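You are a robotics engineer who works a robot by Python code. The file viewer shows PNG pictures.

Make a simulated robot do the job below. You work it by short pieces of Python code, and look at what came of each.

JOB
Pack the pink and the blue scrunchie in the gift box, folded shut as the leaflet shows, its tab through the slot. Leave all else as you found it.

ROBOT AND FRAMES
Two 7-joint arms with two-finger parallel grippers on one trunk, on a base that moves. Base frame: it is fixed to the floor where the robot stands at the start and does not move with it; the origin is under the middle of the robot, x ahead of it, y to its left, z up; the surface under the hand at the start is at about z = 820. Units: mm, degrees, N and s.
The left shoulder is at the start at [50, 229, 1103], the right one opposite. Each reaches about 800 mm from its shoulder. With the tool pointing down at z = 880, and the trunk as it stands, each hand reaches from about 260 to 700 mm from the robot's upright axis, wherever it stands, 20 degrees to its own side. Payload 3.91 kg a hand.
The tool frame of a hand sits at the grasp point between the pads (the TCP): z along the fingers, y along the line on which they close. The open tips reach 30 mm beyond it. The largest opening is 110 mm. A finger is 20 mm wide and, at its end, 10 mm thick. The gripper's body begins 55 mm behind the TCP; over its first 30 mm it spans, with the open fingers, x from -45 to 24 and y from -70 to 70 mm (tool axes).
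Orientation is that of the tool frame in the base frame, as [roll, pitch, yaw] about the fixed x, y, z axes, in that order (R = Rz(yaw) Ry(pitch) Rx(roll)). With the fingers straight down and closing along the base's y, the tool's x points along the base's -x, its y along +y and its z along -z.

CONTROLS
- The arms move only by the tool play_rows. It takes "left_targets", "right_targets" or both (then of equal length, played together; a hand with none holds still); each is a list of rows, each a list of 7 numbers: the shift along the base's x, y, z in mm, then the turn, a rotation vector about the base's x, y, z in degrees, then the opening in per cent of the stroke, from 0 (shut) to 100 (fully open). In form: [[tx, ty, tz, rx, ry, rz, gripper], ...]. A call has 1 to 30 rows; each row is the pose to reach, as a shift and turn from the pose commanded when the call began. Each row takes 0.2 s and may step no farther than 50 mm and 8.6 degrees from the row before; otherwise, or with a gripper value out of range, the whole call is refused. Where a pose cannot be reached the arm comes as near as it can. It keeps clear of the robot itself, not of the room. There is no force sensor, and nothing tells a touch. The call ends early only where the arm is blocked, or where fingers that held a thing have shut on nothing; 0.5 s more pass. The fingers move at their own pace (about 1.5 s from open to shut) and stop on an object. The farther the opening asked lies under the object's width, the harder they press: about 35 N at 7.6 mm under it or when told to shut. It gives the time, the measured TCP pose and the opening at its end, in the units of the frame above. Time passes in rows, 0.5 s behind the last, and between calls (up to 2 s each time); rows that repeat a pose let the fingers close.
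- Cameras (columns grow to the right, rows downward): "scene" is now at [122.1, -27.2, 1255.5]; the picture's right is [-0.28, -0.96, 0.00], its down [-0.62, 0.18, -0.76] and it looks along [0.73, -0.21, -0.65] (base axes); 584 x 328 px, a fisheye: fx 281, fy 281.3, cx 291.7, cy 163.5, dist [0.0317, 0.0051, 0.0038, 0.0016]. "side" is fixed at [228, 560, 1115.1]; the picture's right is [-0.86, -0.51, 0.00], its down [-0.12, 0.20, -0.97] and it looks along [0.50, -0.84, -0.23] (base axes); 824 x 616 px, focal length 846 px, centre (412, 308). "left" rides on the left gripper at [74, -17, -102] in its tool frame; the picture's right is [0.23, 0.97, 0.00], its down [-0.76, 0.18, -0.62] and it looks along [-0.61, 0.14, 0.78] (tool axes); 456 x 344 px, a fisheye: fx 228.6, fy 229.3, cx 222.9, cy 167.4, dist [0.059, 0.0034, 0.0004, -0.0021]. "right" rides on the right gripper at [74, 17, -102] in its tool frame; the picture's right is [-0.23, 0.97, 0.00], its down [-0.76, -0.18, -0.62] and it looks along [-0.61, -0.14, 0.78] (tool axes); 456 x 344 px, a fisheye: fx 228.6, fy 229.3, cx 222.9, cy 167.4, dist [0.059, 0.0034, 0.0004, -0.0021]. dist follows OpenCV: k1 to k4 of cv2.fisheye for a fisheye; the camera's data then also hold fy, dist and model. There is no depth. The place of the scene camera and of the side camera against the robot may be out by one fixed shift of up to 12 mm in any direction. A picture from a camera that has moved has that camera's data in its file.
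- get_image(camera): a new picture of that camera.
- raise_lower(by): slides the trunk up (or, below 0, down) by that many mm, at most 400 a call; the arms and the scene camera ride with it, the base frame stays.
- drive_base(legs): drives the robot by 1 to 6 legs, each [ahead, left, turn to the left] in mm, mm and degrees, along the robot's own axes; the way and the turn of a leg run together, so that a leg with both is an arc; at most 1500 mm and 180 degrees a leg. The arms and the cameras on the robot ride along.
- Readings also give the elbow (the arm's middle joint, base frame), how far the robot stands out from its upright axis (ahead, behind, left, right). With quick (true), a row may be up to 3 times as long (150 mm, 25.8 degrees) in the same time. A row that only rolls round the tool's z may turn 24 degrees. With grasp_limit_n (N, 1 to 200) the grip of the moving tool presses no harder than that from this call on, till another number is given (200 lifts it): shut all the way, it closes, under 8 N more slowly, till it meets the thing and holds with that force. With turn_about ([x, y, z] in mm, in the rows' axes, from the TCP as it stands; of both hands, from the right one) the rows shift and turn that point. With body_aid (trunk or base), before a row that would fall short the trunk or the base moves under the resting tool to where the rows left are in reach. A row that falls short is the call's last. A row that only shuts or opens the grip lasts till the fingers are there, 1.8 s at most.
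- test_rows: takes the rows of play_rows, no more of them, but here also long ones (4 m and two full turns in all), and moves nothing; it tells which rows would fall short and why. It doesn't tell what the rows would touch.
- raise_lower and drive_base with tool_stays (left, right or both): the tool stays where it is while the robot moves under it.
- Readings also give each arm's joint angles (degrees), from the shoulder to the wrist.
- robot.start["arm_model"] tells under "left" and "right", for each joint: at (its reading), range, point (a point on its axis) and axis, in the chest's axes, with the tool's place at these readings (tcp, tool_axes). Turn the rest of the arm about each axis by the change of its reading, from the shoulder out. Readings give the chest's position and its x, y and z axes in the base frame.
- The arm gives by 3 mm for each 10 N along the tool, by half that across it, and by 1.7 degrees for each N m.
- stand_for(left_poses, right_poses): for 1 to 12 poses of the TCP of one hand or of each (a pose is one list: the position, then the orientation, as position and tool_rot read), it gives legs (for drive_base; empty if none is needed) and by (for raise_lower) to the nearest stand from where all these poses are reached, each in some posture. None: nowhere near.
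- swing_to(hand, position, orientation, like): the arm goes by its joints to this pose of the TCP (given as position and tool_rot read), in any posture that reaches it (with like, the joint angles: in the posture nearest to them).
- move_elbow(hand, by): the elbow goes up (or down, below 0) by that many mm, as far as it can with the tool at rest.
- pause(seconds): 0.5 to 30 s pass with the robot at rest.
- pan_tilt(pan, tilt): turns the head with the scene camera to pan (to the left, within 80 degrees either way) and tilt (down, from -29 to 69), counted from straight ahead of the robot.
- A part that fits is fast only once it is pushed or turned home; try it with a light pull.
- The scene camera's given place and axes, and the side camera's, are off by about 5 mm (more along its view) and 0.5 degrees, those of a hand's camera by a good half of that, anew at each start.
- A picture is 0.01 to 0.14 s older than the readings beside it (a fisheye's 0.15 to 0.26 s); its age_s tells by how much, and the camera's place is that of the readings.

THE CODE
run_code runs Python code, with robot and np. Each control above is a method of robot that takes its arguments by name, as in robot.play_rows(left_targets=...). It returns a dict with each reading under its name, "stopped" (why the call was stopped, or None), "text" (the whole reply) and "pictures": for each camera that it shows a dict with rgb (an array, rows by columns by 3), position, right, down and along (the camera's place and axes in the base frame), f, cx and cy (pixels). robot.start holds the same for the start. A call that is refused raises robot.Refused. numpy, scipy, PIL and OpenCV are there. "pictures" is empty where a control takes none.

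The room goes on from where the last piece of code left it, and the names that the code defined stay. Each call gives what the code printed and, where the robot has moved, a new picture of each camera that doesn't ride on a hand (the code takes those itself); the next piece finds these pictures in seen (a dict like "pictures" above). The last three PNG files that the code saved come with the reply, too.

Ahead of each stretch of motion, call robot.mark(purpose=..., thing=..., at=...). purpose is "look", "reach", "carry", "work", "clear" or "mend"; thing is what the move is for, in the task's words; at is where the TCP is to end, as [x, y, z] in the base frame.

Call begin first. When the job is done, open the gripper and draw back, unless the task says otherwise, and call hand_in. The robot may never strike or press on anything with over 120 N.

Request:
begin()

```text
The code runs in /workdir/runs/start0.
clock: 0.0
left_position: [467.4, 114.7, 1072.3]
left_tool_rot: [-180.0, 0.1, -179.9]
left_width: 110.0
left_joint angles: [103.1, 28.8, -79.2, 89.7, -78.1, 106.9, -116.2]
left_elbow: [323.8, 360.6, 1169.5]
right_position: [351.9, -222.6, 1023.1]
right_tool_rot: [-180.0, 0.1, 179.9]
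right_width: 109.9
right_joint angles: [80.5, 54.2, -55.5, 124.1, -79.1, 115.2, -109.4]
right_elbow: [241.7, -471.5, 1081.8]
trunk travel left (down, up): [-323.0, 180.0]
robot x, y, heading: [0.8, -0.2, 0.0]
stands out: [513.0, 295.0, 427.0, 540.0]
chest position: [-0.2, 0.2, 1104.9]
chest axes: [[1.0, 0.0, 0.0], [0.0, 1.0, 0.0], [0.0, 0.0, 1.0]]
head pan, tilt: [-16.3, 40.3]
at 0 s; pictures: scene, side
```

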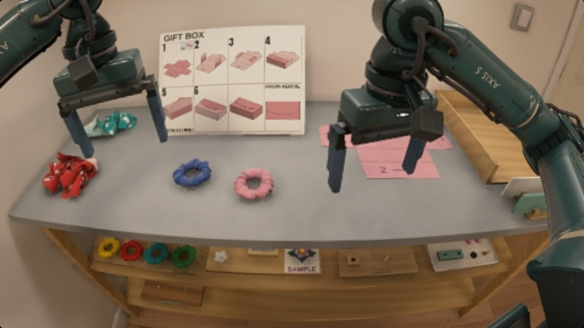

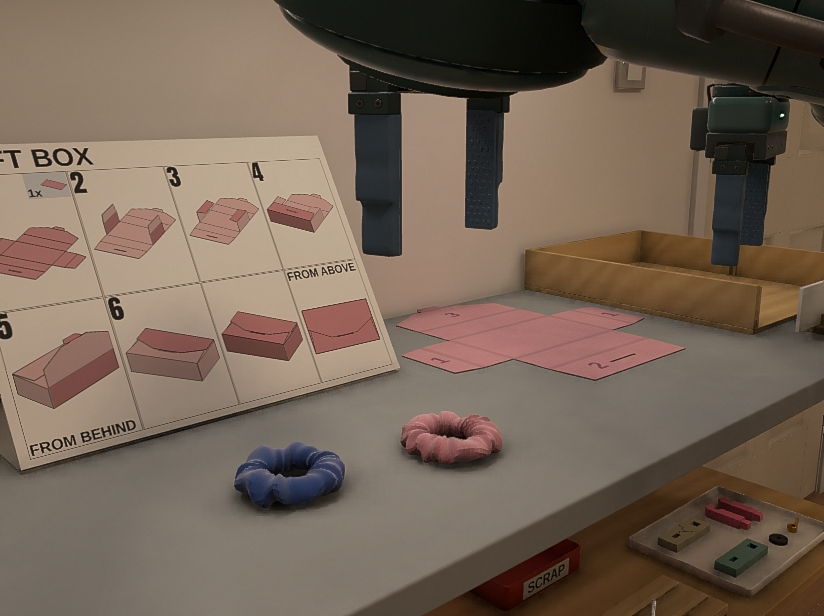

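```python
from PIL import Image
import cv2
print(robot.start.keys())
P={}
for c in ['scene','side','left','right']:
    r=robot.get_image(camera=c); P[c]=r['pictures'][c]
    print(c,{k:v for k,v in P[c].items() if k!='rgb'})
def save(p,name,s=2,box=None):
    im=Image.fromarray(p['rgb'] if isinstance(p,dict) else p)
    if box: im=im.crop(box)
    im=im.resize((int(im.width*s),int(im.height*s)),Image.LANCZOS); im.save(name)
save(P['left'],'l.png',2.5);save(P['right'],'r.png',2.5);save(P['side'],'s.png',3.5,(0,130,410,470))
print(robot.start['arm_model'])
```

```text
dict_keys(['stopped', 'text', 'clock', 'left_position', 'left_tool_rot', 'left_width', 'left_joint angles', 'left_elbow', 'right_position', 'right_tool_rot', 'right_width', 'right_joint angles', 'right_elbow', 'trunk travel left (down, up)', 'robot x, y, heading', 'stands out', 'chest position', 'chest axes', 'head pan, tilt', 'pictures', 'arm_model'])
scene {'position': array([ 122.1,  -27.2, 1255.5]), 'right': array([-0.2811, -0.9597,  0.    ]), 'down': array([-0.6204,  0.1817, -0.763 ]), 'along': array([ 0.7322, -0.2145, -0.6464]), 'f': 281.0, 'cx': 291.7, 'cy': 163.5, 'fy': 281.3, 'dist': array([0.0317, 0.0051, 0.0038, 0.0016]), 'model': 'fisheye', 'age_s': 0.189}
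side {'position': array([ 228. ,  560. , 1115.1]), 'right': array([-0.8604, -0.5096,  0.    ]), 'down': array([-0.1156,  0.1952, -0.9739]), 'along': array([ 0.4963, -0.838 , -0.2268]), 'f': 846.2, 'cx': 412.0, 'cy': 308.0, 'age_s': 0.106}
left {'position': array([ 394.6,   96.6, 1173.7]), 'right': array([-2.280e-01,  9.737e-01, -1.000e-04]), 'down': array([0.7614, 0.1783, 0.6233]), 'along': array([ 0.6069,  0.142 , -0.782 ]), 'f': 228.6, 'cx': 222.9, 'cy': 167.4, 'fy': 229.3, 'dist': array([ 0.059 ,  0.0034,  0.0004, -0.0021]), 'model': 'fisheye', 'age_s': 0.229}
right {'position': array([ 278.2, -205.1, 1124.8]), 'right': array([2.256e-01, 9.742e-01, 2.000e-04]), 'down': array([ 0.7615, -0.1764,  0.6237]), 'along': array([ 0.6077, -0.1405, -0.7817]), 'f': 228.6, 'cx': 222.9, 'cy': 167.4, 'fy': 229.3, 'dist': array([ 0.059 ,  0.0034,  0.0004, -0.0021]), 'model': 'fisheye', 'age_s': 0.212}
{'left': {'at': [103.08, 28.81, -79.22, 89.68, -78.14, 106.88, -116.24], 'range': [[-66.0, 170.0], [-23.0, 147.0], [-147.0, 147.0], [2.0, 144.0], [-164.0, 164.0], [-115.0, 115.0], [-172.0, 172.0]], 'point': [[50.0, 164.6, 0.0], [50.0, 229.0, 0.0], [129.4, 273.8, 18.4], [323.0, 361.2, 67.2], [380.6, 288.6, 99.1], [467.1, 113.5, 158.3], [467.1, 113.5, 103.3]], 'axis': [[0.0, -1.0, 0.0], [-0.2263, 0.0, 0.9741], [-0.8535, -0.482, -0.1983], [0.3101, -0.1639, -0.9365], [-0.4236, 0.858, -0.2904], [0.8967, 0.4427, 0.0], [0.0, 0.0, 1.0]], 'slides': [False, False, False, False, False, False, False], 'tcp': [467.1, 113.5, -31.7], 'tool_axes': [[-1.0, -0.0006, 0.0], [-0.0006, 1.0, 0.0], [0.0, 0.0, -1.0]]}, 'right': {'at': [80.52, 54.19, -55.53, 124.08, -79.1, 115.16, -109.35], 'range': [[-66.0, 170.0], [-23.0, 147.0], [-147.0, 147.0], [2.0, 144.0], [-164.0, 164.0], [-115.0, 115.0], [-172.0, 172.0]],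 'point': [[50.0, -164.6, 0.0], [50.0, -229.0, 0.0], [103.7, -304.4, -9.0], [244.0, -470.7, -20.9], [290.8, -396.8, 23.3], [352.0, -222.6, 110.0], [352.0, -222.6, 55.0]], 'axis': [[0.0, -1.0, 0.0], [-0.1648, 0.0, -0.9863], [0.5772, -0.8109, -0.0964], [-0.3168, -0.3312, 0.8888], [0.3, 0.8539, 0.4251], [-0.9435, 0.3315, 0.0], [0.0, -0.0001, -1.0]], 'slides': [False, False, False, False, False, False, False], 'tcp': [352.0, -222.6, -80.0], 'tool_axes': [[-1.0, 0.0001, 0.0], [0.0001, 1.0, -0.0001], [0.0, -0.0001, -1.0]]}}
at 0 s; pictures: l.png, r.png, s.png
```

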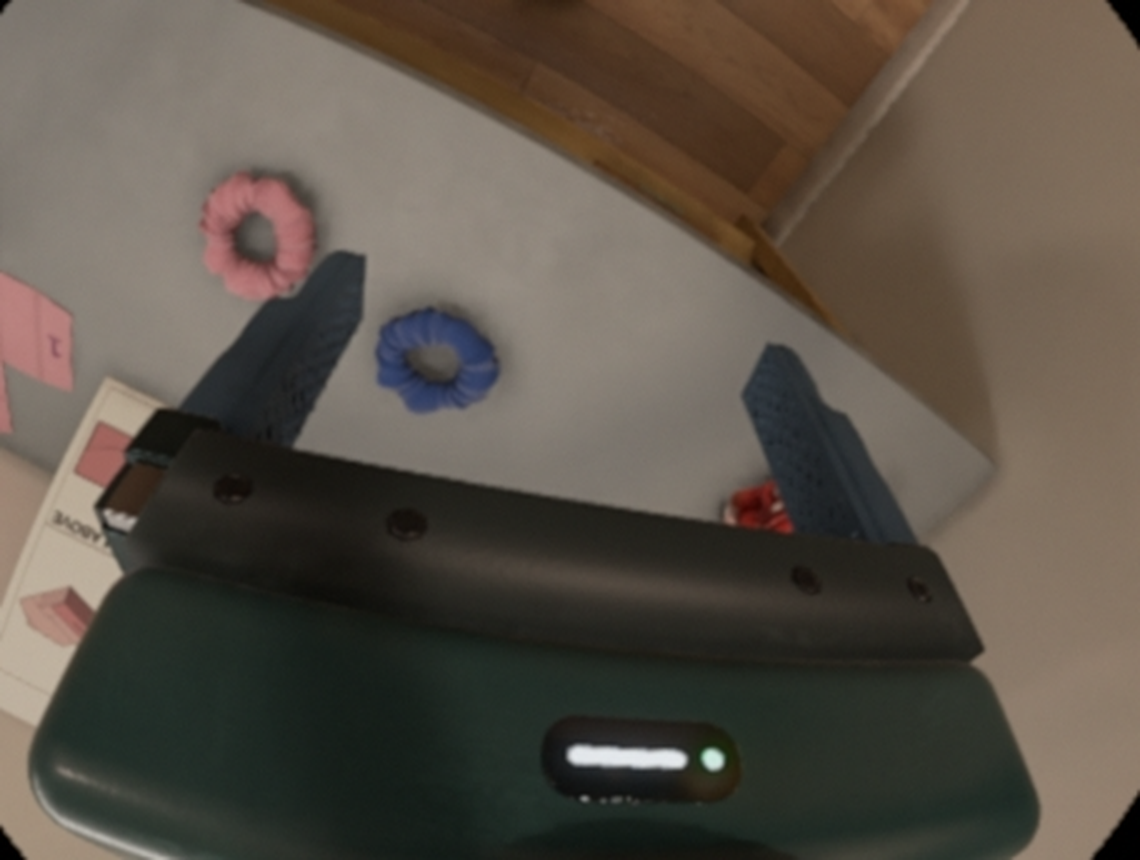

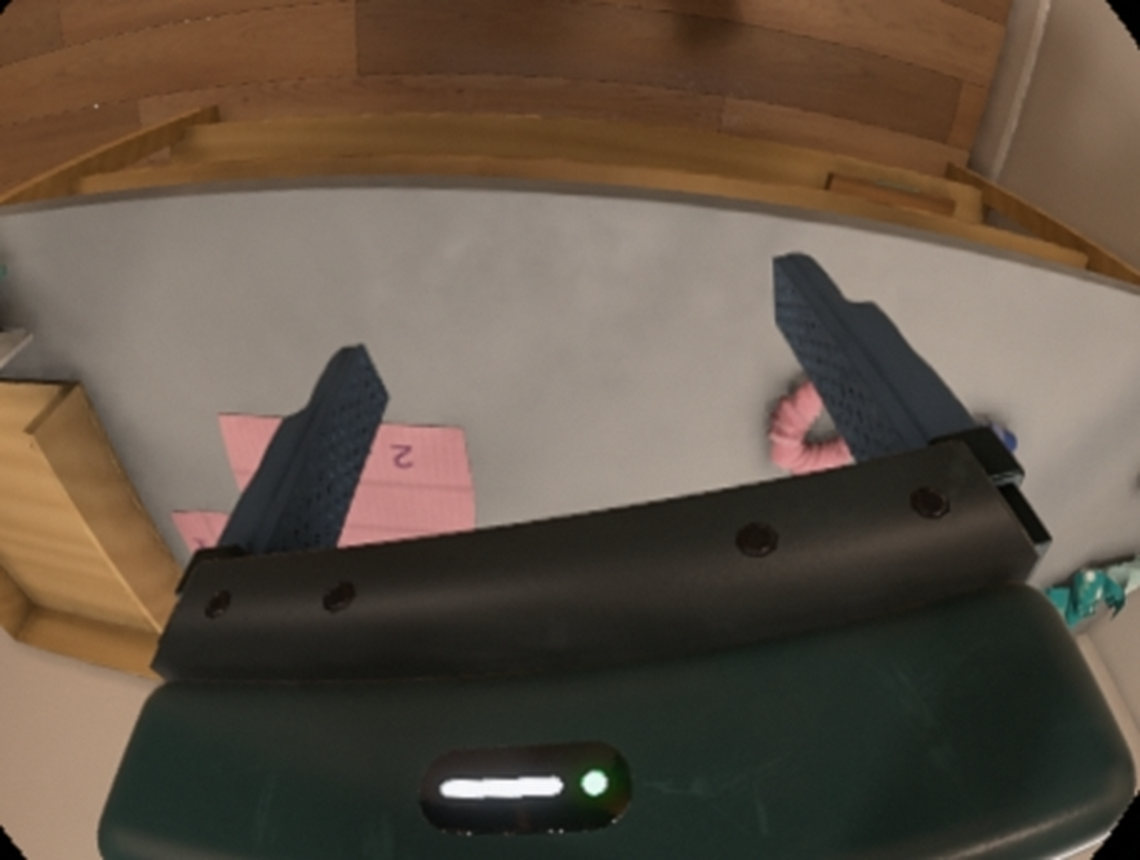

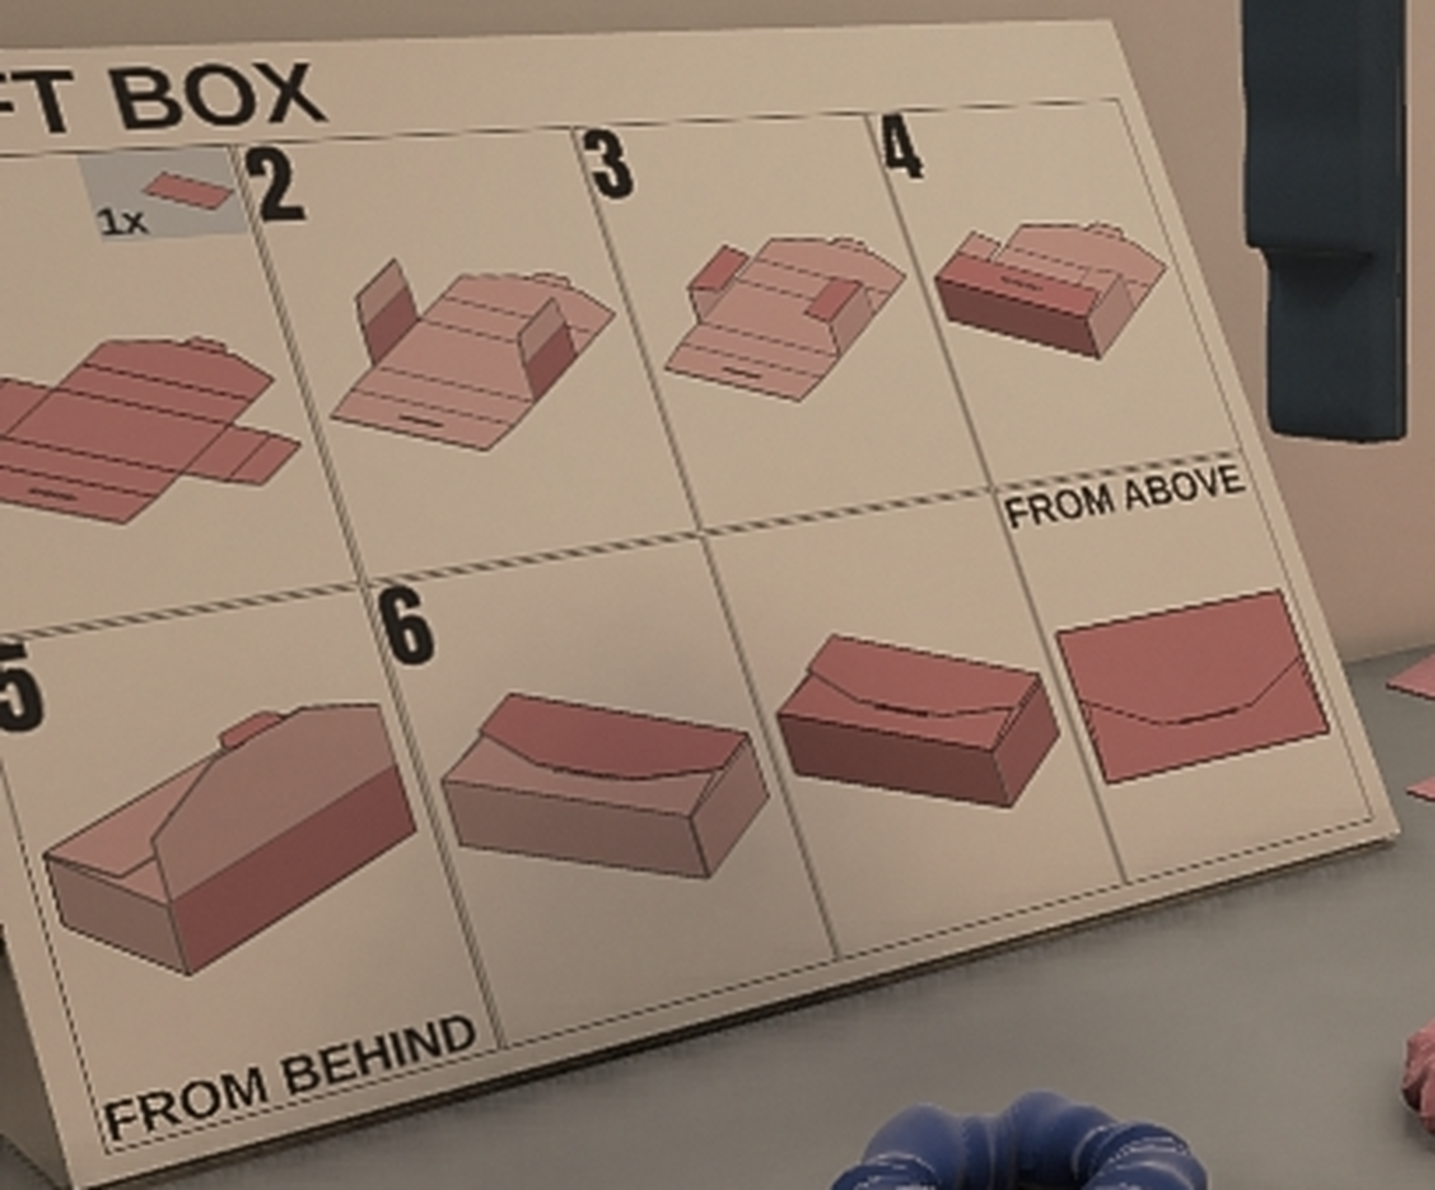

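```python
def ray(p,u,v):
    fx=p['f'];fy=p.get('fy',fx)
    x=(u-p['cx'])/fx;y=(v-p['cy'])/fy
    if p.get('model')=='fisheye':
        td=np.hypot(x,y);t=td;k=p['dist']
        for _ in range(20):
            t=t-(t*(1+k[0]*t**2+k[1]*t**4+k[2]*t**6+k[3]*t**8)-td)/(1+3*k[0]*t**2+5*k[1]*t**4+7*k[2]*t**6+9*k[3]*t**8)
        s=np.sin(t)/max(td,1e-9); d=np.array([x*s,y*s,np.cos(t)])
    else: d=np.array([x,y,1.]);d/=np.linalg.norm(d)
    return np.array(p['position'],float),d[0]*p['right']+d[1]*p['down']+d[2]*p['along']
def onz(p,u,v,z=820):
    o,d=ray(p,u,v);return o+d*(z-o[2])/d[2]
def proj(p,X):
    X=np.asarray(X,float)-p['position']
    x=X@p['right'];y=X@p['down'];z=X@p['along']
    fx=p['f'];fy=p.get('fy',fx)
    if p.get('model')=='fisheye':
        r=np.hypot(x,y);t=np.arctan2(r,z);k=p['dist']
        td=t*(1+k[0]*t**2+k[1]*t**4+k[2]*t**6+k[3]*t**8);s=td/np.maximum(r,1e-9)
        return np.stack([p['cx']+fx*x*s,p['cy']+fy*y*s],-1)
    return np.stack([p['cx']+fx*x/z,p['cy']+fy*y/z],-1)
def tri(*obs):
    A=np.zeros((3,3));b=np.zeros(3);R=[]
    for p,u,v in obs:
        o,d=ray(p,u,v);d=d/np.linalg.norm(d);M=np.eye(3)-np.outer(d,d);A+=M;b+=M@o;R.append((o,M))
    X=np.linalg.solve(A,b);return X.round(1),[round(float(np.linalg.norm(M@(X-o))),1) for o,M in R]
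def top(p,name,x0,x1,y0,y1,z=820,s=2.5,grid=50):
    xs=np.arange(x1,x0,-1/s);ys=np.arange(y1,y0,-1/s)
    X,Y=np.meshgrid(xs,ys,indexing='ij')
    uv=proj(p,np.stack([X,Y,np.full_like(X,z)],-1)).astype(np.float32)
    im=cv2.remap(p['rgb'],uv[...,0],uv[...,1],cv2.INTER_CUBIC)
    if grid:
        for x in range(int(np.ceil(x0/grid)*grid),x1,grid):
            r=int((x1-x)*s);cv2.line(im,(0,r),(12,r),(255,255,0),1);cv2.putText(im,str(x),(14,r+4),0,0.4,(255,255,0),1)
            for y in range(int(np.ceil(y0/grid)*grid),y1,grid):
                c=int((y1-y)*s);cv2.drawMarker(im,(c,r),(255,255,0),0,5,1)
        for y in range(int(np.ceil(y0/grid)*grid),y1,grid):
            c=int((y1-y)*s);cv2.putText(im,str(y),(c-15,12),0,0.4,(255,255,0),1)
    Image.fromarray(im).save(name);return im
def zoom(p,name,box,s=4,pts=None,step=20,lines=None):
    im=np.array(Image.fromarray(p['rgb']).crop(box).resize((int((box[2]-box[0])*s),int((box[3]-box[1])*s)),Image.BICUBIC))
    f=lambda u,v:(int(round((u+.5-box[0])*s)),int(round((v+.5-box[1])*s)))
    for u in range(int(np.ceil(box[0]/step)*step),box[2],step):
        c=f(u,0)[0];cv2.line(im,(c,0),(c,6),(255,255,0),1);cv2.putText(im,str(u),(c-12,18),0,0.4,(255,255,0),1)
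    for v in range(int(np.ceil(box[1]/step)*step),box[3],step):
        r=f(0,v)[1];cv2.line(im,(0,r),(6,r),(255,255,0),1);cv2.putText(im,str(v),(8,r+4),0,0.4,(255,255,0),1)
    if pts is not None:
        for X in pts:
            cv2.drawMarker(im,f(*proj(p,X)),(0,255,0),0,9,1)
    if lines is not None:
        for A,B in lines:
            q=proj(p,np.linspace(A,B,12))
            for a,b in zip(q[:-1],q[1:]): cv2.line(im,f(*a),f(*b),(0,255,0),1,cv2.LINE_AA)
    Image.fromarray(im).save(name)
zoom(P['side'],'a.png',(385,280,705,400),5)
zoom(P['scene'],'b.png',(150,20,470,220),5)
_=top(P['side'],'c.png',380,780,-560,-100)
```

```text
at 0 s; pictures: a.png, b.png, c.png
```

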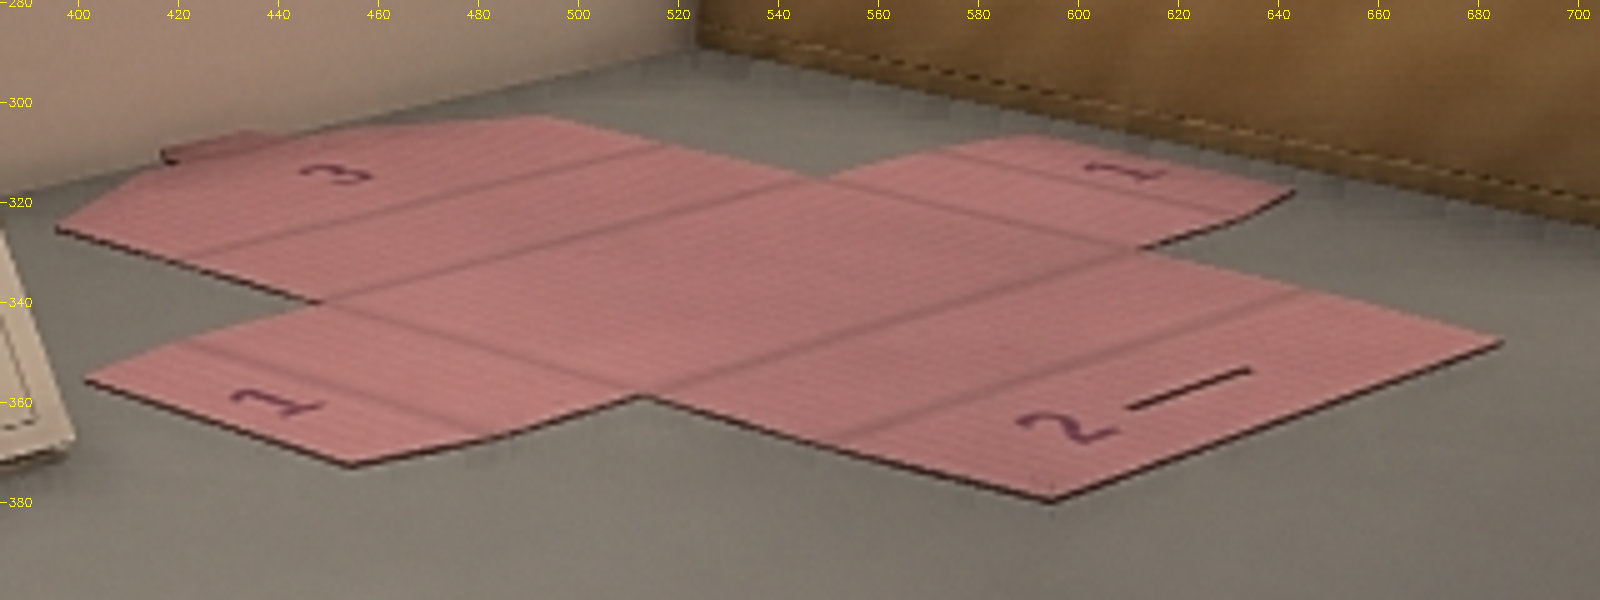

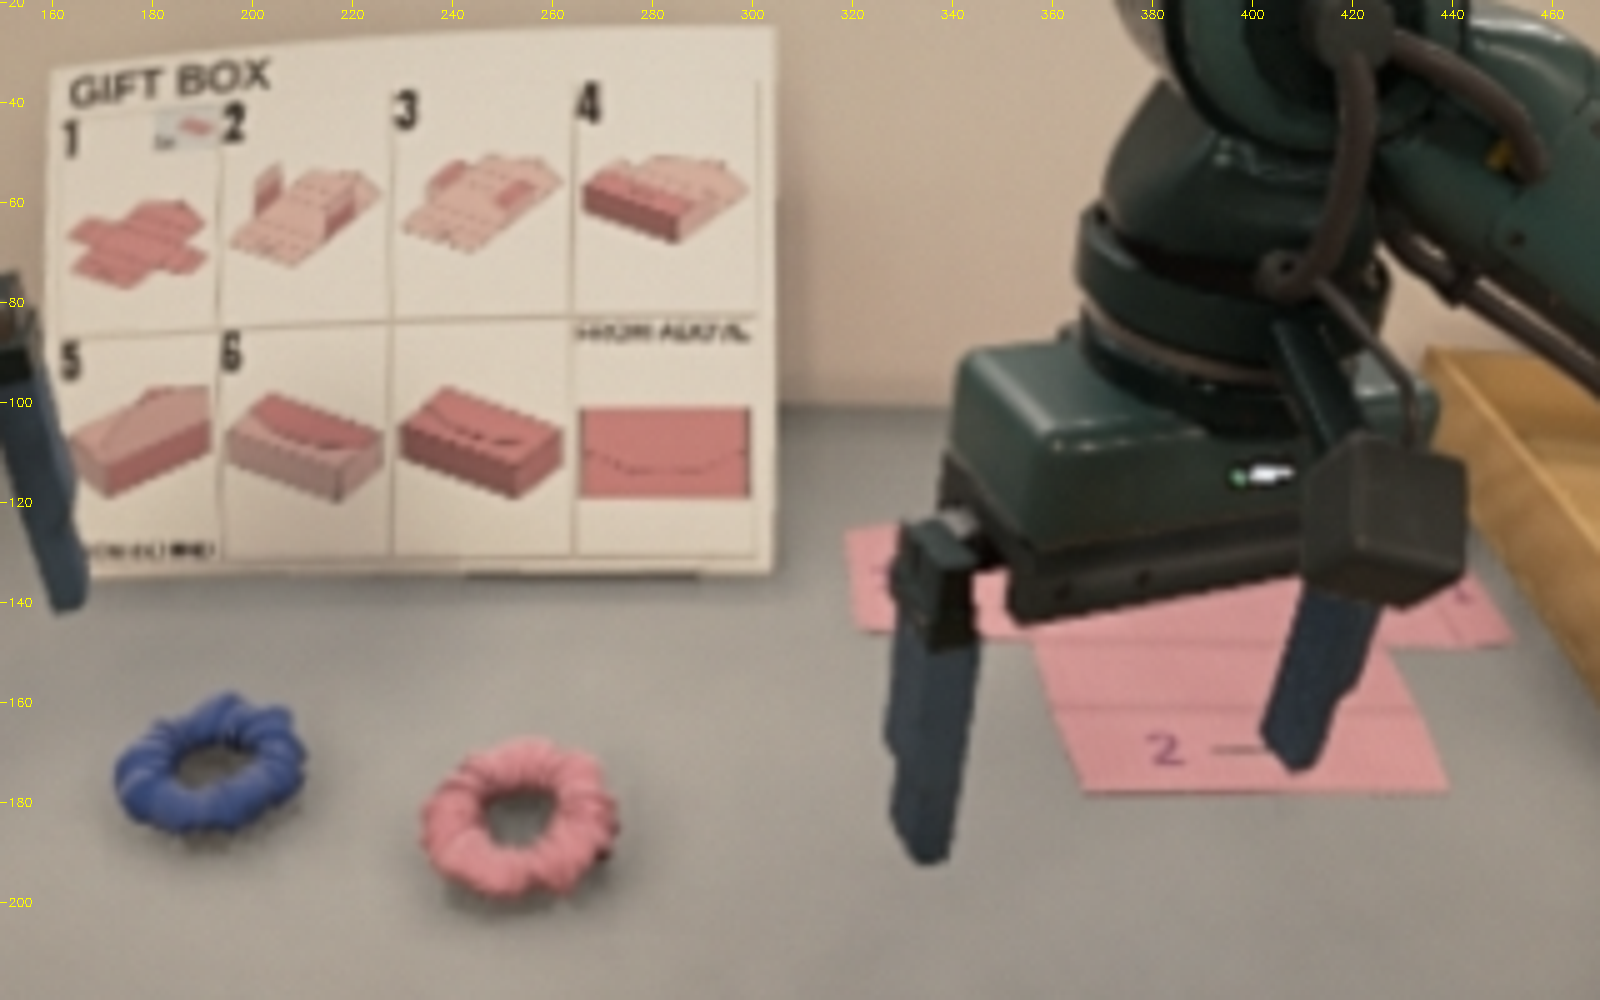

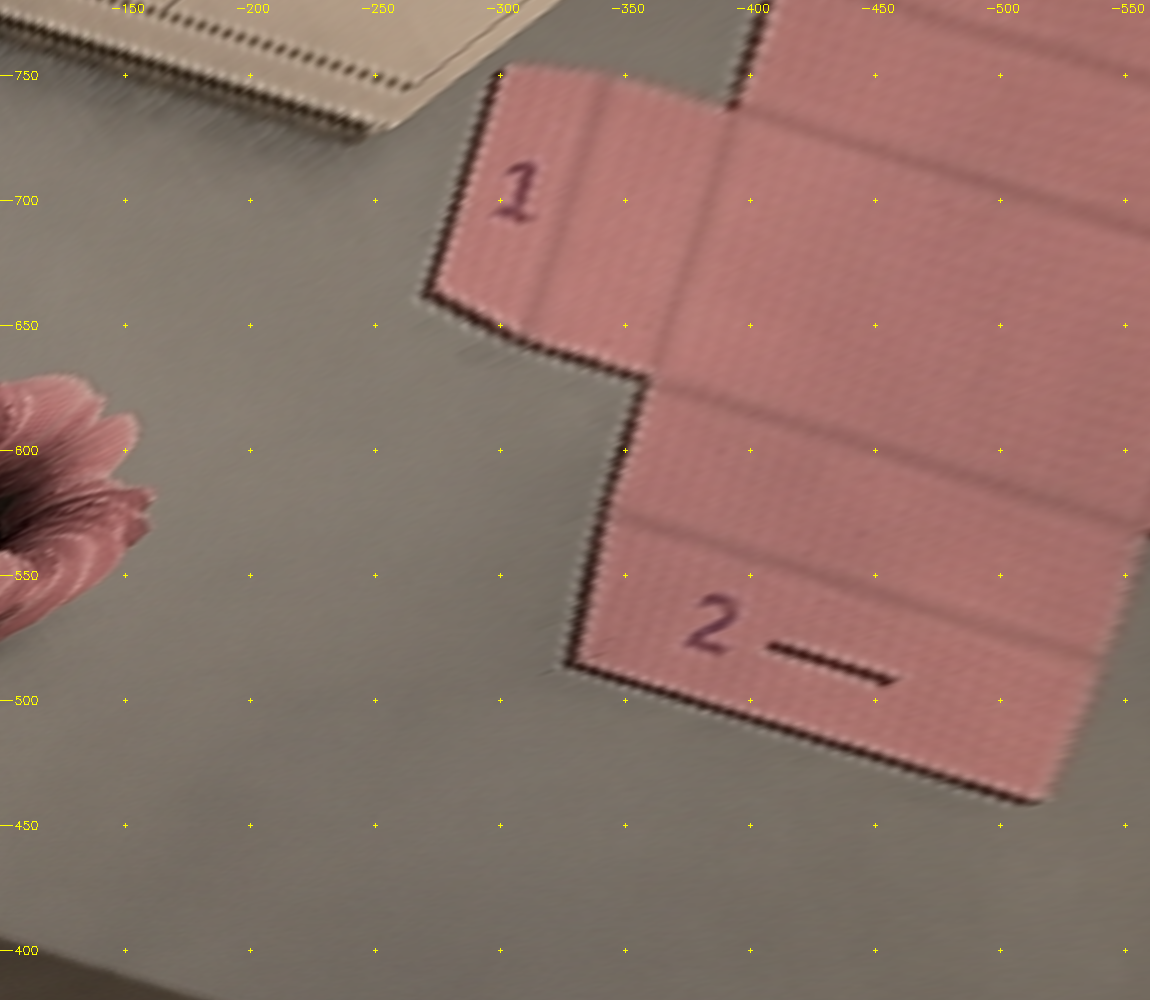

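```python
_=top(P['scene'],'c.png',150,950,-900,500,s=1.1)
zoom(P['right'],'a.png',(50,130,230,250),8,step=10)
zoom(P['left'],'b.png',(0,50,220,200),6,step=10)
```

```text
at 0 s; pictures: c.png, a.png, b.png
```

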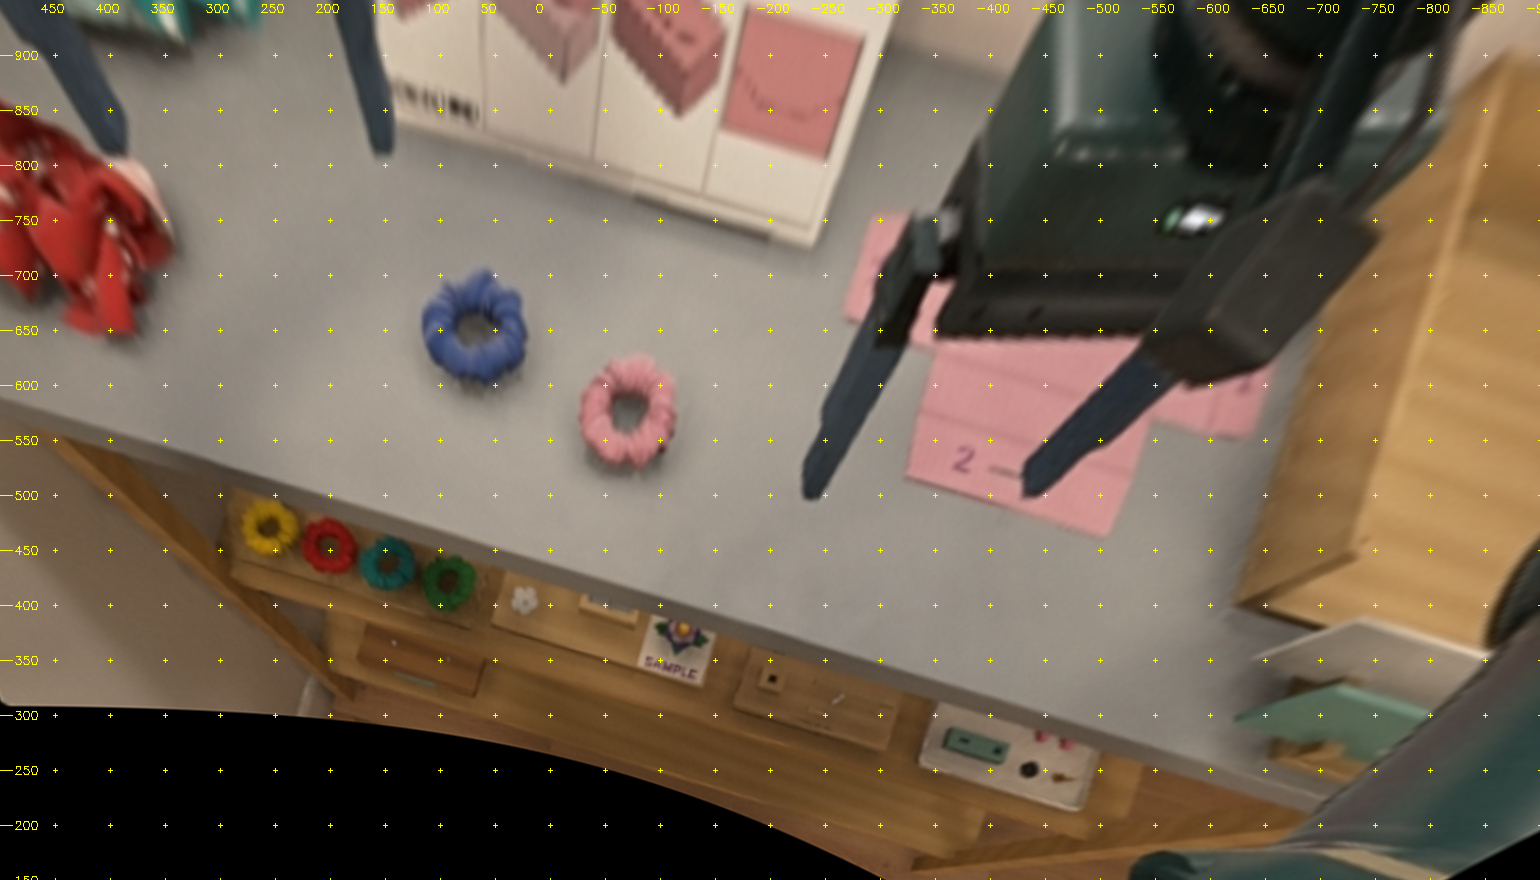

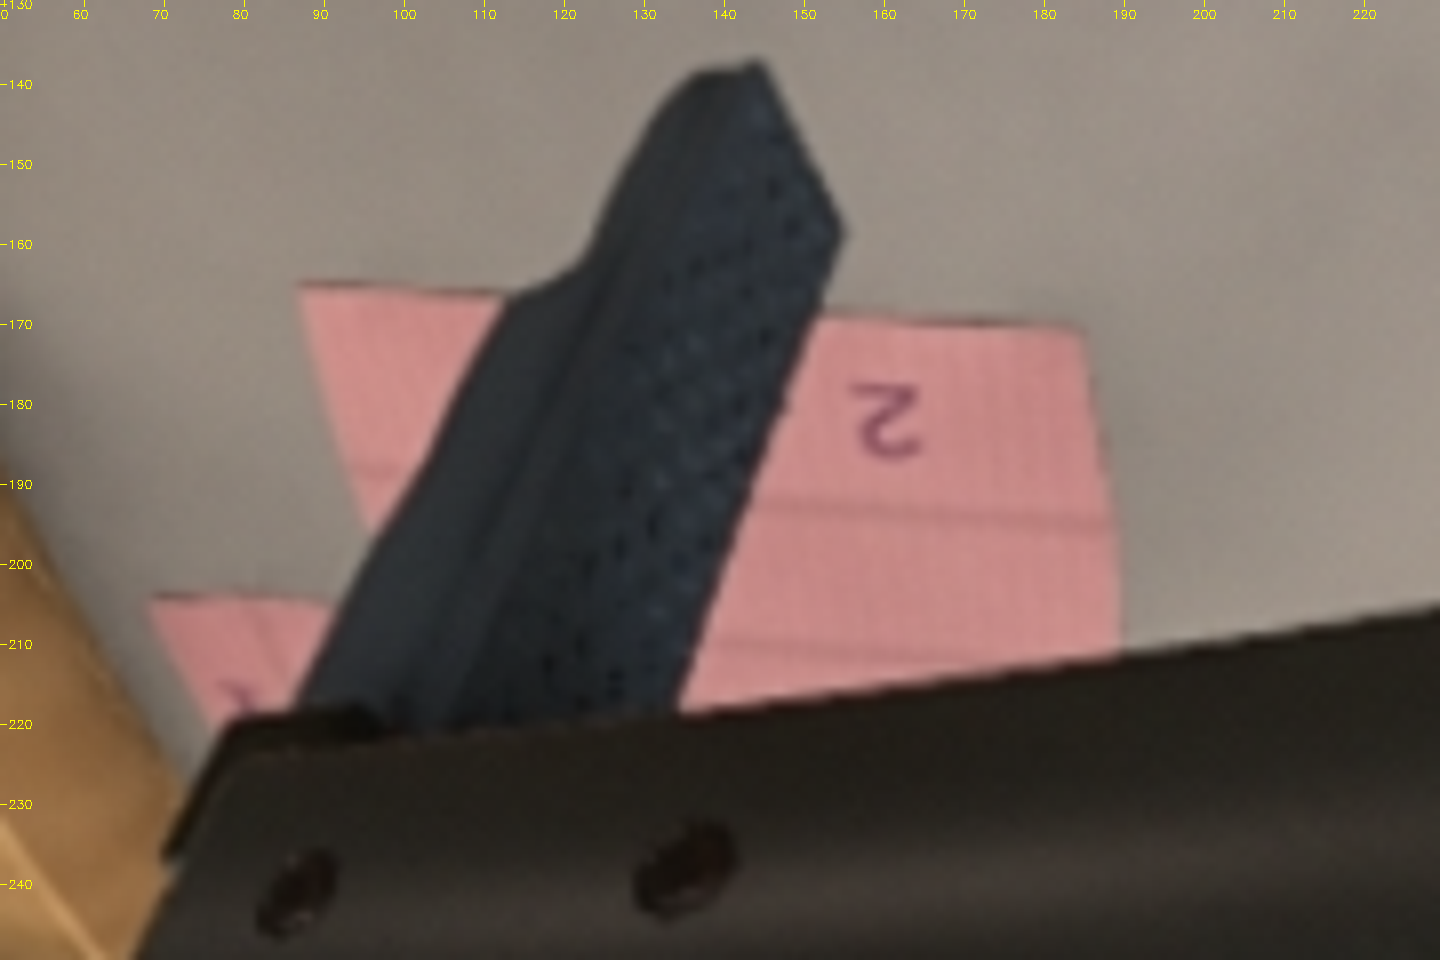

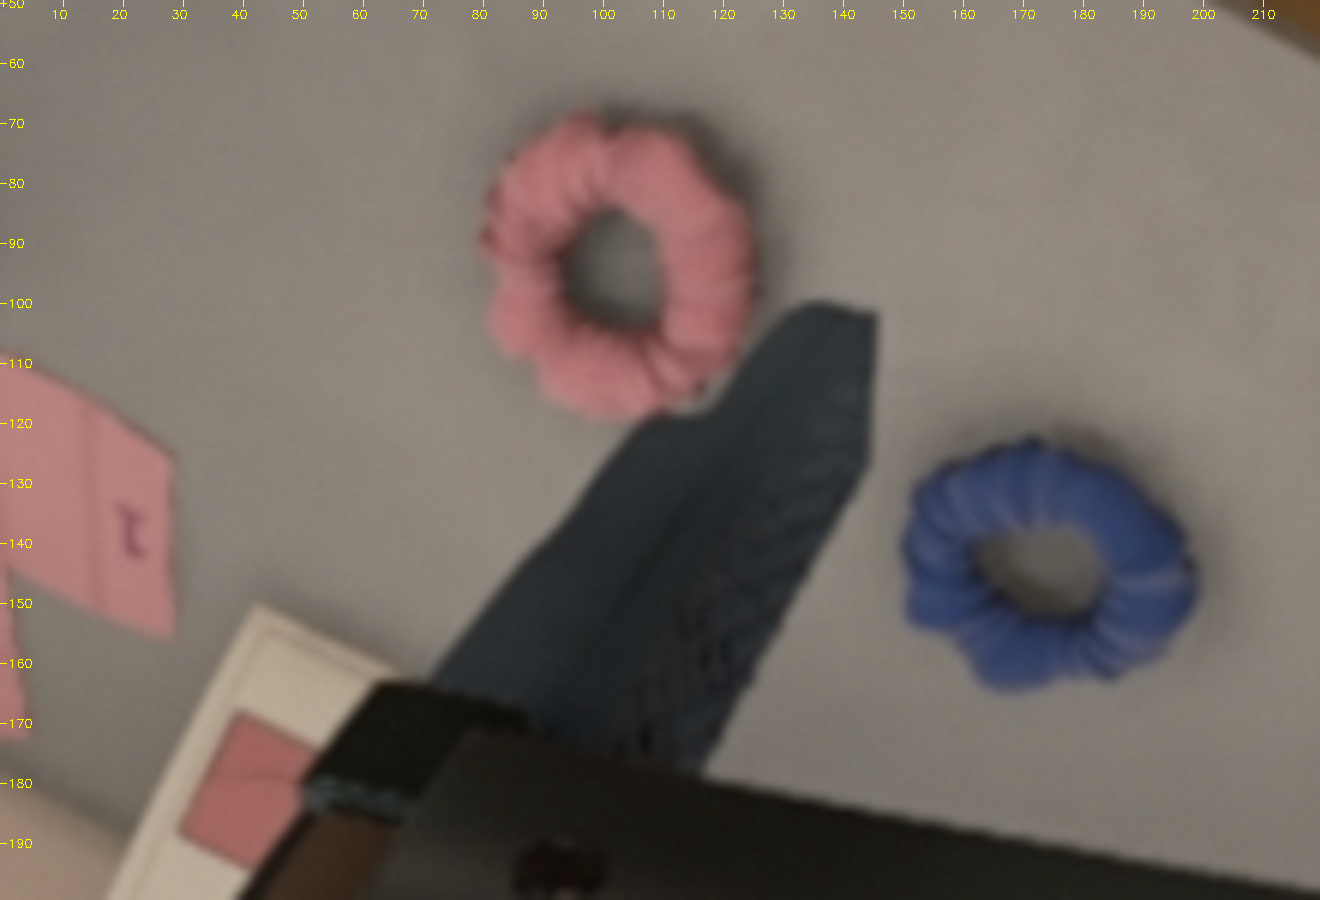

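```python
S,D,L,R_=P['scene'],P['side'],P['left'],P['right']
sd=lambda x,y:(385+x/5-.5,280+y/5-.5)
sc=lambda x,y:(150+x/5-.5,20+y/5-.5)
rr=lambda x,y:(50+x/8-.5,130+y/8-.5)
ll=lambda x,y:(0+x/6-.5,50+y/6-.5)
obs={
'F_l':[(D,*sd(1052,498)),(S,*sc(1085,792)),(R_,*rr(1083,328))],
'F_r':[(D,*sd(1503,341)),(S,*sc(1449,791)),(R_,*rr(297,286))],
'Fw_l':[(D,*sd(826,441)),(S,*sc(1054,708)),(R_,*rr(1114,526))],
'Fw_r':[(D,*sd(1305,288)),(S,*sc(1415,712)),(R_,*rr(346,468))],
'B_fl':[(D,*sd(642,394)),(S,*sc(1033,641))],
'B_fr':[(D,*sd(1140,248)),(S,*sc(1387,647))],
'Rf_f':[(D,*sd(1297,189)),(S,*sc(1515,640)),(R_,*rr(147,597))],
'Lf_f':[(D,*sd(352,463)),(S,*sc(857,630)),(L,*ll(175,458))],
'Lf_b':[(D,*sd(84,378)),(S,*sc(844,531)),(L,*ll(174,639))],
'leaf':[(D,*sd(76,444)),(S,*sc(773,572)),(L,*ll(257,603))],
}
for k,o in obs.items():
    print(k,tri(*o),[onz(*q).round(0)[:2] for q in o])
for k,q in dict(B_bl=(322,301),B_br=(818,179),Bw_l=(182,261),Bw_r=(668,144),Lid_l=(55,228),Lid_r=(545,116),Lw_f=(490,437),Lw_b=(185,340),Rw_f=(1232,220),Rw_b=(925,149),s0=(1127,409),s1=(1252,370),t0=(162,150),t1=(250,131),tb0=(172,164),tb1=(280,137)).items():
    print(k,onz(D,*sd(*q)).round(0))
print('pink',tri((S,*sc(520,815)),(L,*ll(617,268)),(D,452,432)))
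print('blue',tri((S,*sc(212,765)),(L,*ll(1045,568)),(D,290,470)))
```

```text
F_l (array([ 512. , -323.7,  821.4]), [1.5, 4.2, 5.5]) [array([ 515., -331.]), array([ 518., -323.]), array([ 507., -326.])]
F_r (array([ 454.8, -501.9,  824. ]), [1.1, 3.9, 5.0]) [array([ 459., -516.]), array([ 462., -505.]), array([ 452., -508.])]
Fw_l (array([ 571.2, -337. ,  821.5]), [1.7, 3.6, 5.0]) [array([ 576., -346.]), array([ 577., -337.]), array([ 567., -339.])]
Fw_r (array([ 510.5, -524.3,  824.1]), [1.9, 4.4, 6.2]) [array([ 517., -542.]), array([ 518., -527.]), array([ 507., -530.])]
B_fl (array([ 624.3, -348.2,  823.9]), [0.4, 0.4]) [array([ 629., -360.]), array([ 629., -351.])]
B_fr (array([ 562.4, -539.5,  826.3]), [0.9, 0.9]) [array([ 568., -561.]), array([ 570., -548.])]
Rf_f (array([ 541.8, -626.4,  826. ]), [1.5, 4.5, 6.0]) [array([ 550., -652.]), array([ 554., -636.]), array([ 540., -634.])]
Lf_f (array([ 654.6, -261.4,  824.8]), [2.5, 1.9, 3.8]) [array([ 664., -274.]), array([ 664., -265.]), array([ 654., -266.])]
Lf_b (array([ 741.4, -287.9,  825.9]), [3.4, 3.1, 5.6]) [array([ 754., -302.]), array([ 755., -292.]), array([ 740., -295.])]
leaf (array([ 712. , -235.8,  827.4]), [3.2, 2.6, 5.1]) [array([ 727., -254.]), array([ 727., -240.]), array([ 713., -244.])]
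B_bl [ 737. -396.  820.]
B_br [ 676. -592.  820.]
Bw_l [ 790. -413.  820.]
Bw_r [ 733. -612.  820.]
Lid_l [ 839. -427.  820.]
Lid_r [ 782. -628.  820.]
Lw_f [ 645. -308.  820.]
Lw_b [ 750. -345.  820.]
Rw_f [ 556. -606.  820.]
Rw_b [ 662. -645.  820.]
s0 [ 523. -408.  820.]
s1 [ 506. -457.  820.]
t0 [ 862. -525.  820.]
t1 [ 852. -562.  820.]
tb0 [ 850. -511.  820.]
tb1 [ 840. -559.  820.]
pink (array([556.2, -69.2, 836.9]), [1.9, 3.9, 2.7])
blue (array([632.5,  63.2, 832.9]), [1.9, 5.0, 3.3])
at 0 s; pictures: none, as the robot has not moved
```

```python
print(onz(R_,280,8,0),onz(R_,280,0,0),onz(R_,200,0,0),onz(R_,380,0,0),onz(L,220,0,0))
# table edge from scene picture
g=cv2.cvtColor(S['rgb'],cv2.COLOR_RGB2GRAY).astype(float)
E=[]
for u in range(60,500,20):
    col=g[215:252,u-2:u+3].mean(1);d=np.diff(col)
    i=[k for k in range(len(d)) if d[k]<-9]
    if i:
        k=i[0]
        while k+1<len(d) and d[k+1]<d[k]:k+=1
        E.append(onz(S,u,215+k+.5,822))
E=np.array(E);c=np.polyfit(E[:,1],E[:,0],1);print(c,np.degrees(np.arctan(c[0])),(E[:,0]-np.polyval(c,E[:,1])).round(0))
acc=np.mean([robot.get_image(camera='side')['pictures']['side']['rgb'].astype(float) for _ in range(6)],0)
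D2=dict(D);D2['rgb']=np.clip(acc*1.3,0,255).astype(np.uint8)
zoom(D2,'a.png',(390,295,480,345),16,step=10)
zoom(D2,'b.png',(0,310,230,420),7,step=10)
zoom(D2,'c.png',(0,180,345,290),5,step=10)
```

```text
[321.81544848  48.00060708   0.        ] [285.73498639  53.79326743   0.        ] [ 215.33825208 -293.65672314    0.        ] [316.3839744  567.83398897   0.        ] [356.94902401  74.03627944   0.        ]
[3.03962363e-01 4.36881024e+02] 16.90729780275032 [ 1.  0. -1. -0.  0. -0.  1. -0. -0. -0. -1. -0.  0.  0.  2.  1. -1. -1.
  1. -0.  0.  1.]
at 0 s; pictures: a.png, b.png, c.png
```

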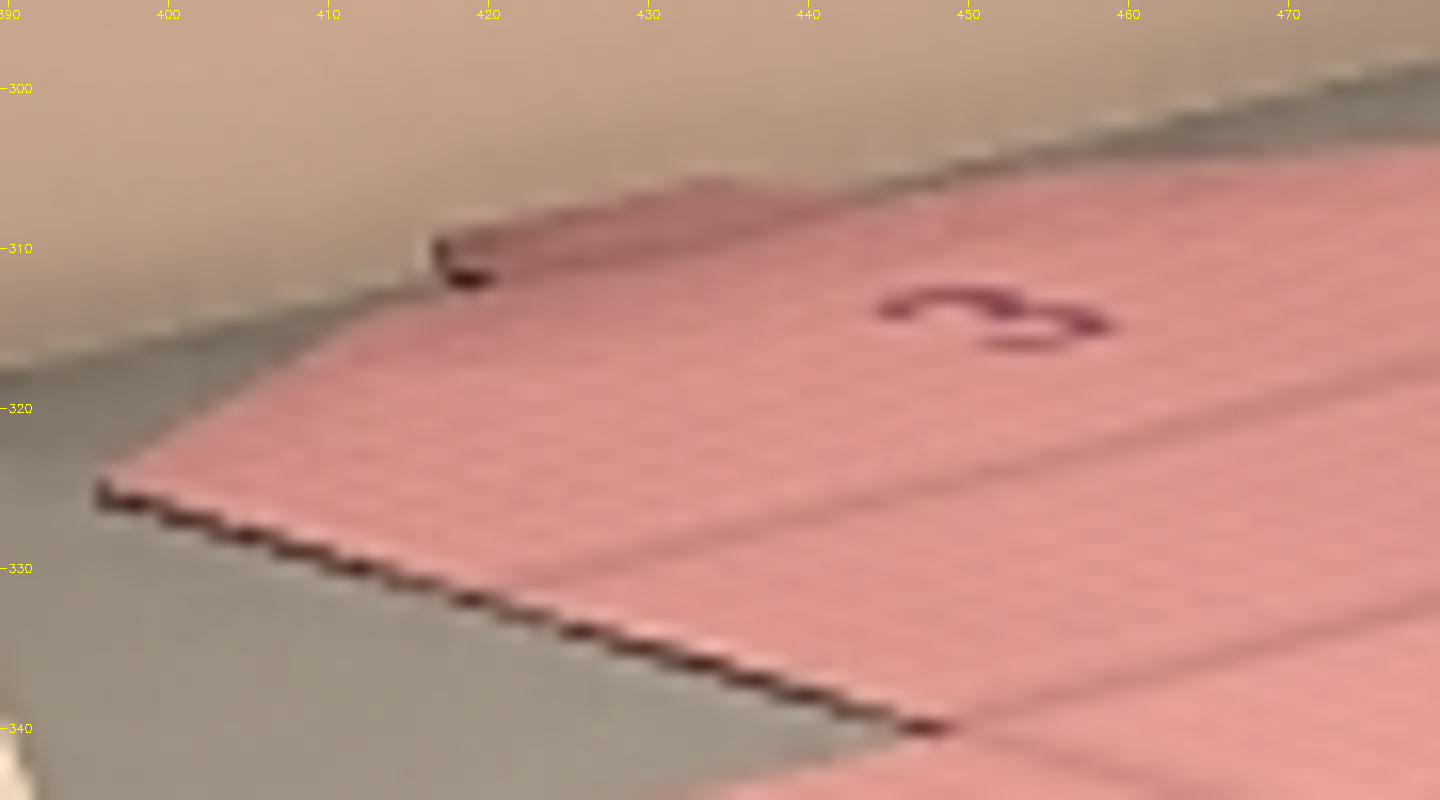

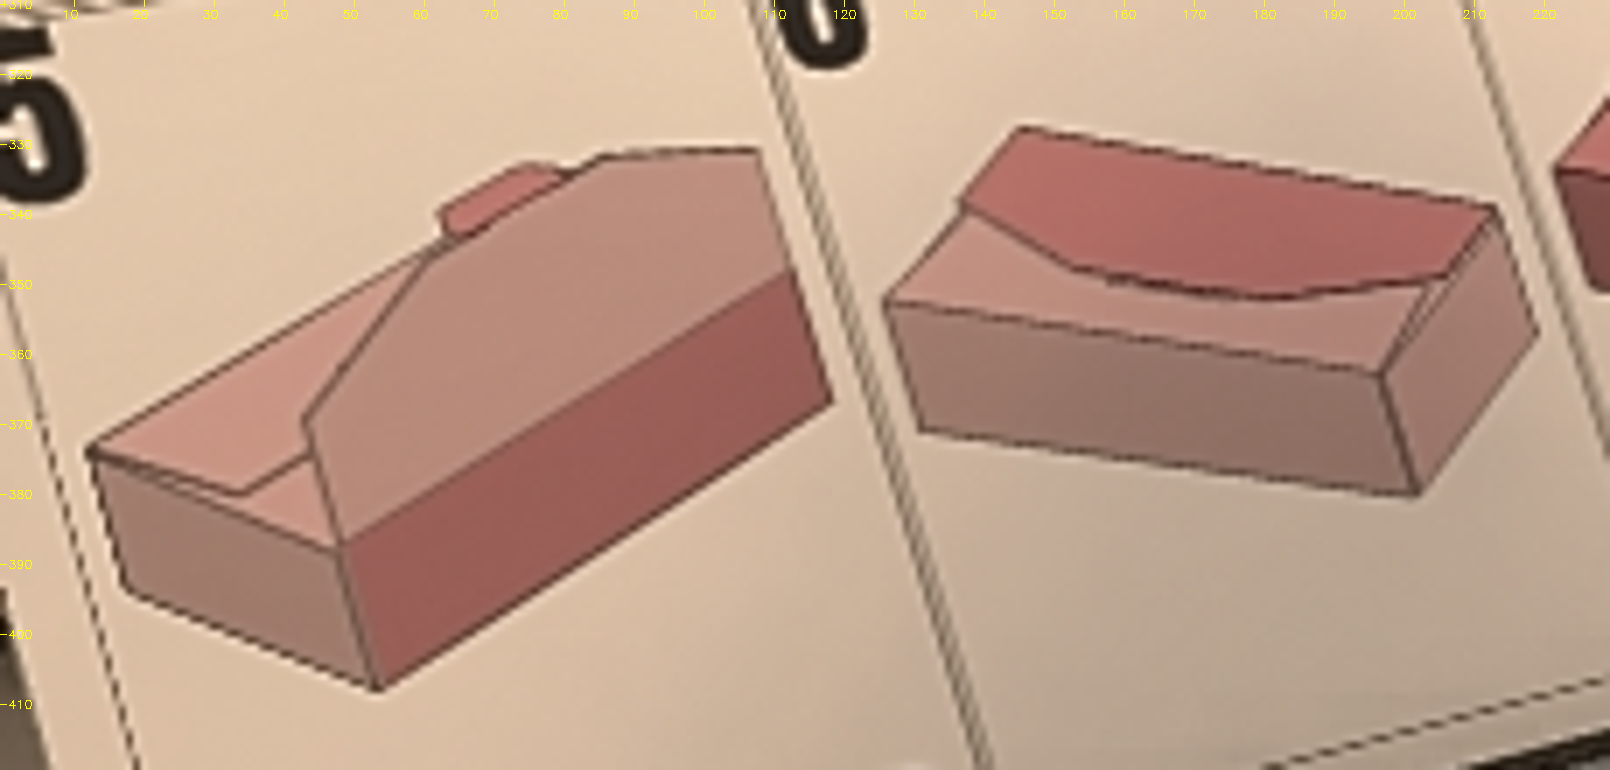

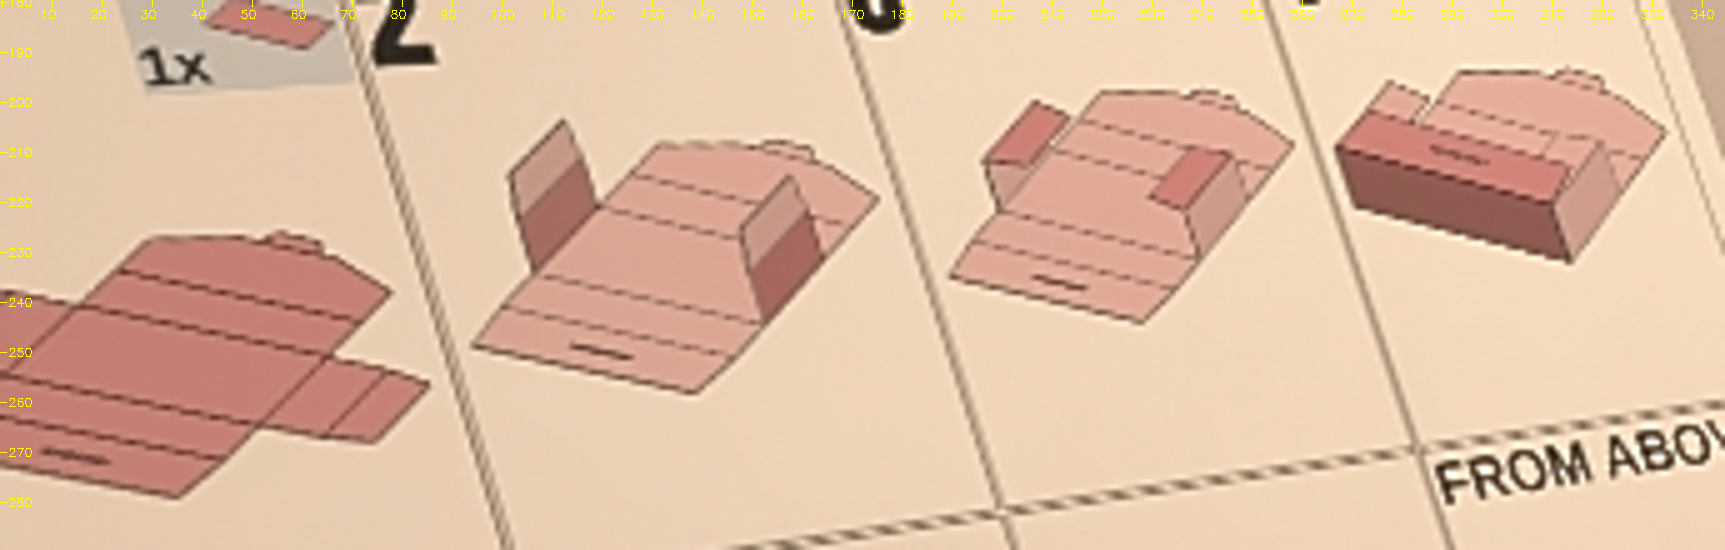

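```python
zoom(D2,'a.png',(335,80,525,270),6,step=10)
zoom(D2,'b.png',(680,80,800,280),6,step=10)
robot.mark(purpose='reach',thing='gift box',at=[290,-497,1023])
r=robot.drive_base(legs=[[44,-178,-16.8]]);print(r['text'])
```

```text
clock: 2.3
left_position: [500.0, -203.8, 1072.5]
left_tool_rot: [180.0, -0.1, 163.7]
left_width: 110.0
left_joint angles: [103.1, 28.8, -79.2, 89.7, -78.1, 106.9, -116.2]
left_elbow: [431.5, 73.8, 1172.0]
right_position: [292.8, -494.8, 1024.1]
right_tool_rot: [-180.0, 0.0, 163.6]
right_width: 109.9
right_joint angles: [80.5, 54.2, -55.5, 124.1, -79.1, 115.1, -109.4]
right_elbow: [121.5, -703.7, 1082.5]
trunk travel left (down, up): [-323.0, 180.0]
robot x, y, heading: [18.0, -180.5, -16.5]
stands out: [513.0, 295.0, 427.0, 540.0]
chest position: [19.4, -181.6, 1103.2]
chest axes: [[0.9593, -0.2824, -0.0001], [0.2824, 0.9593, -0.0002], [0.0001, 0.0002, 1.0]]
head pan, tilt: [-16.3, 40.3]
at 2 s; pictures: scene, side, a.png, b.png
```

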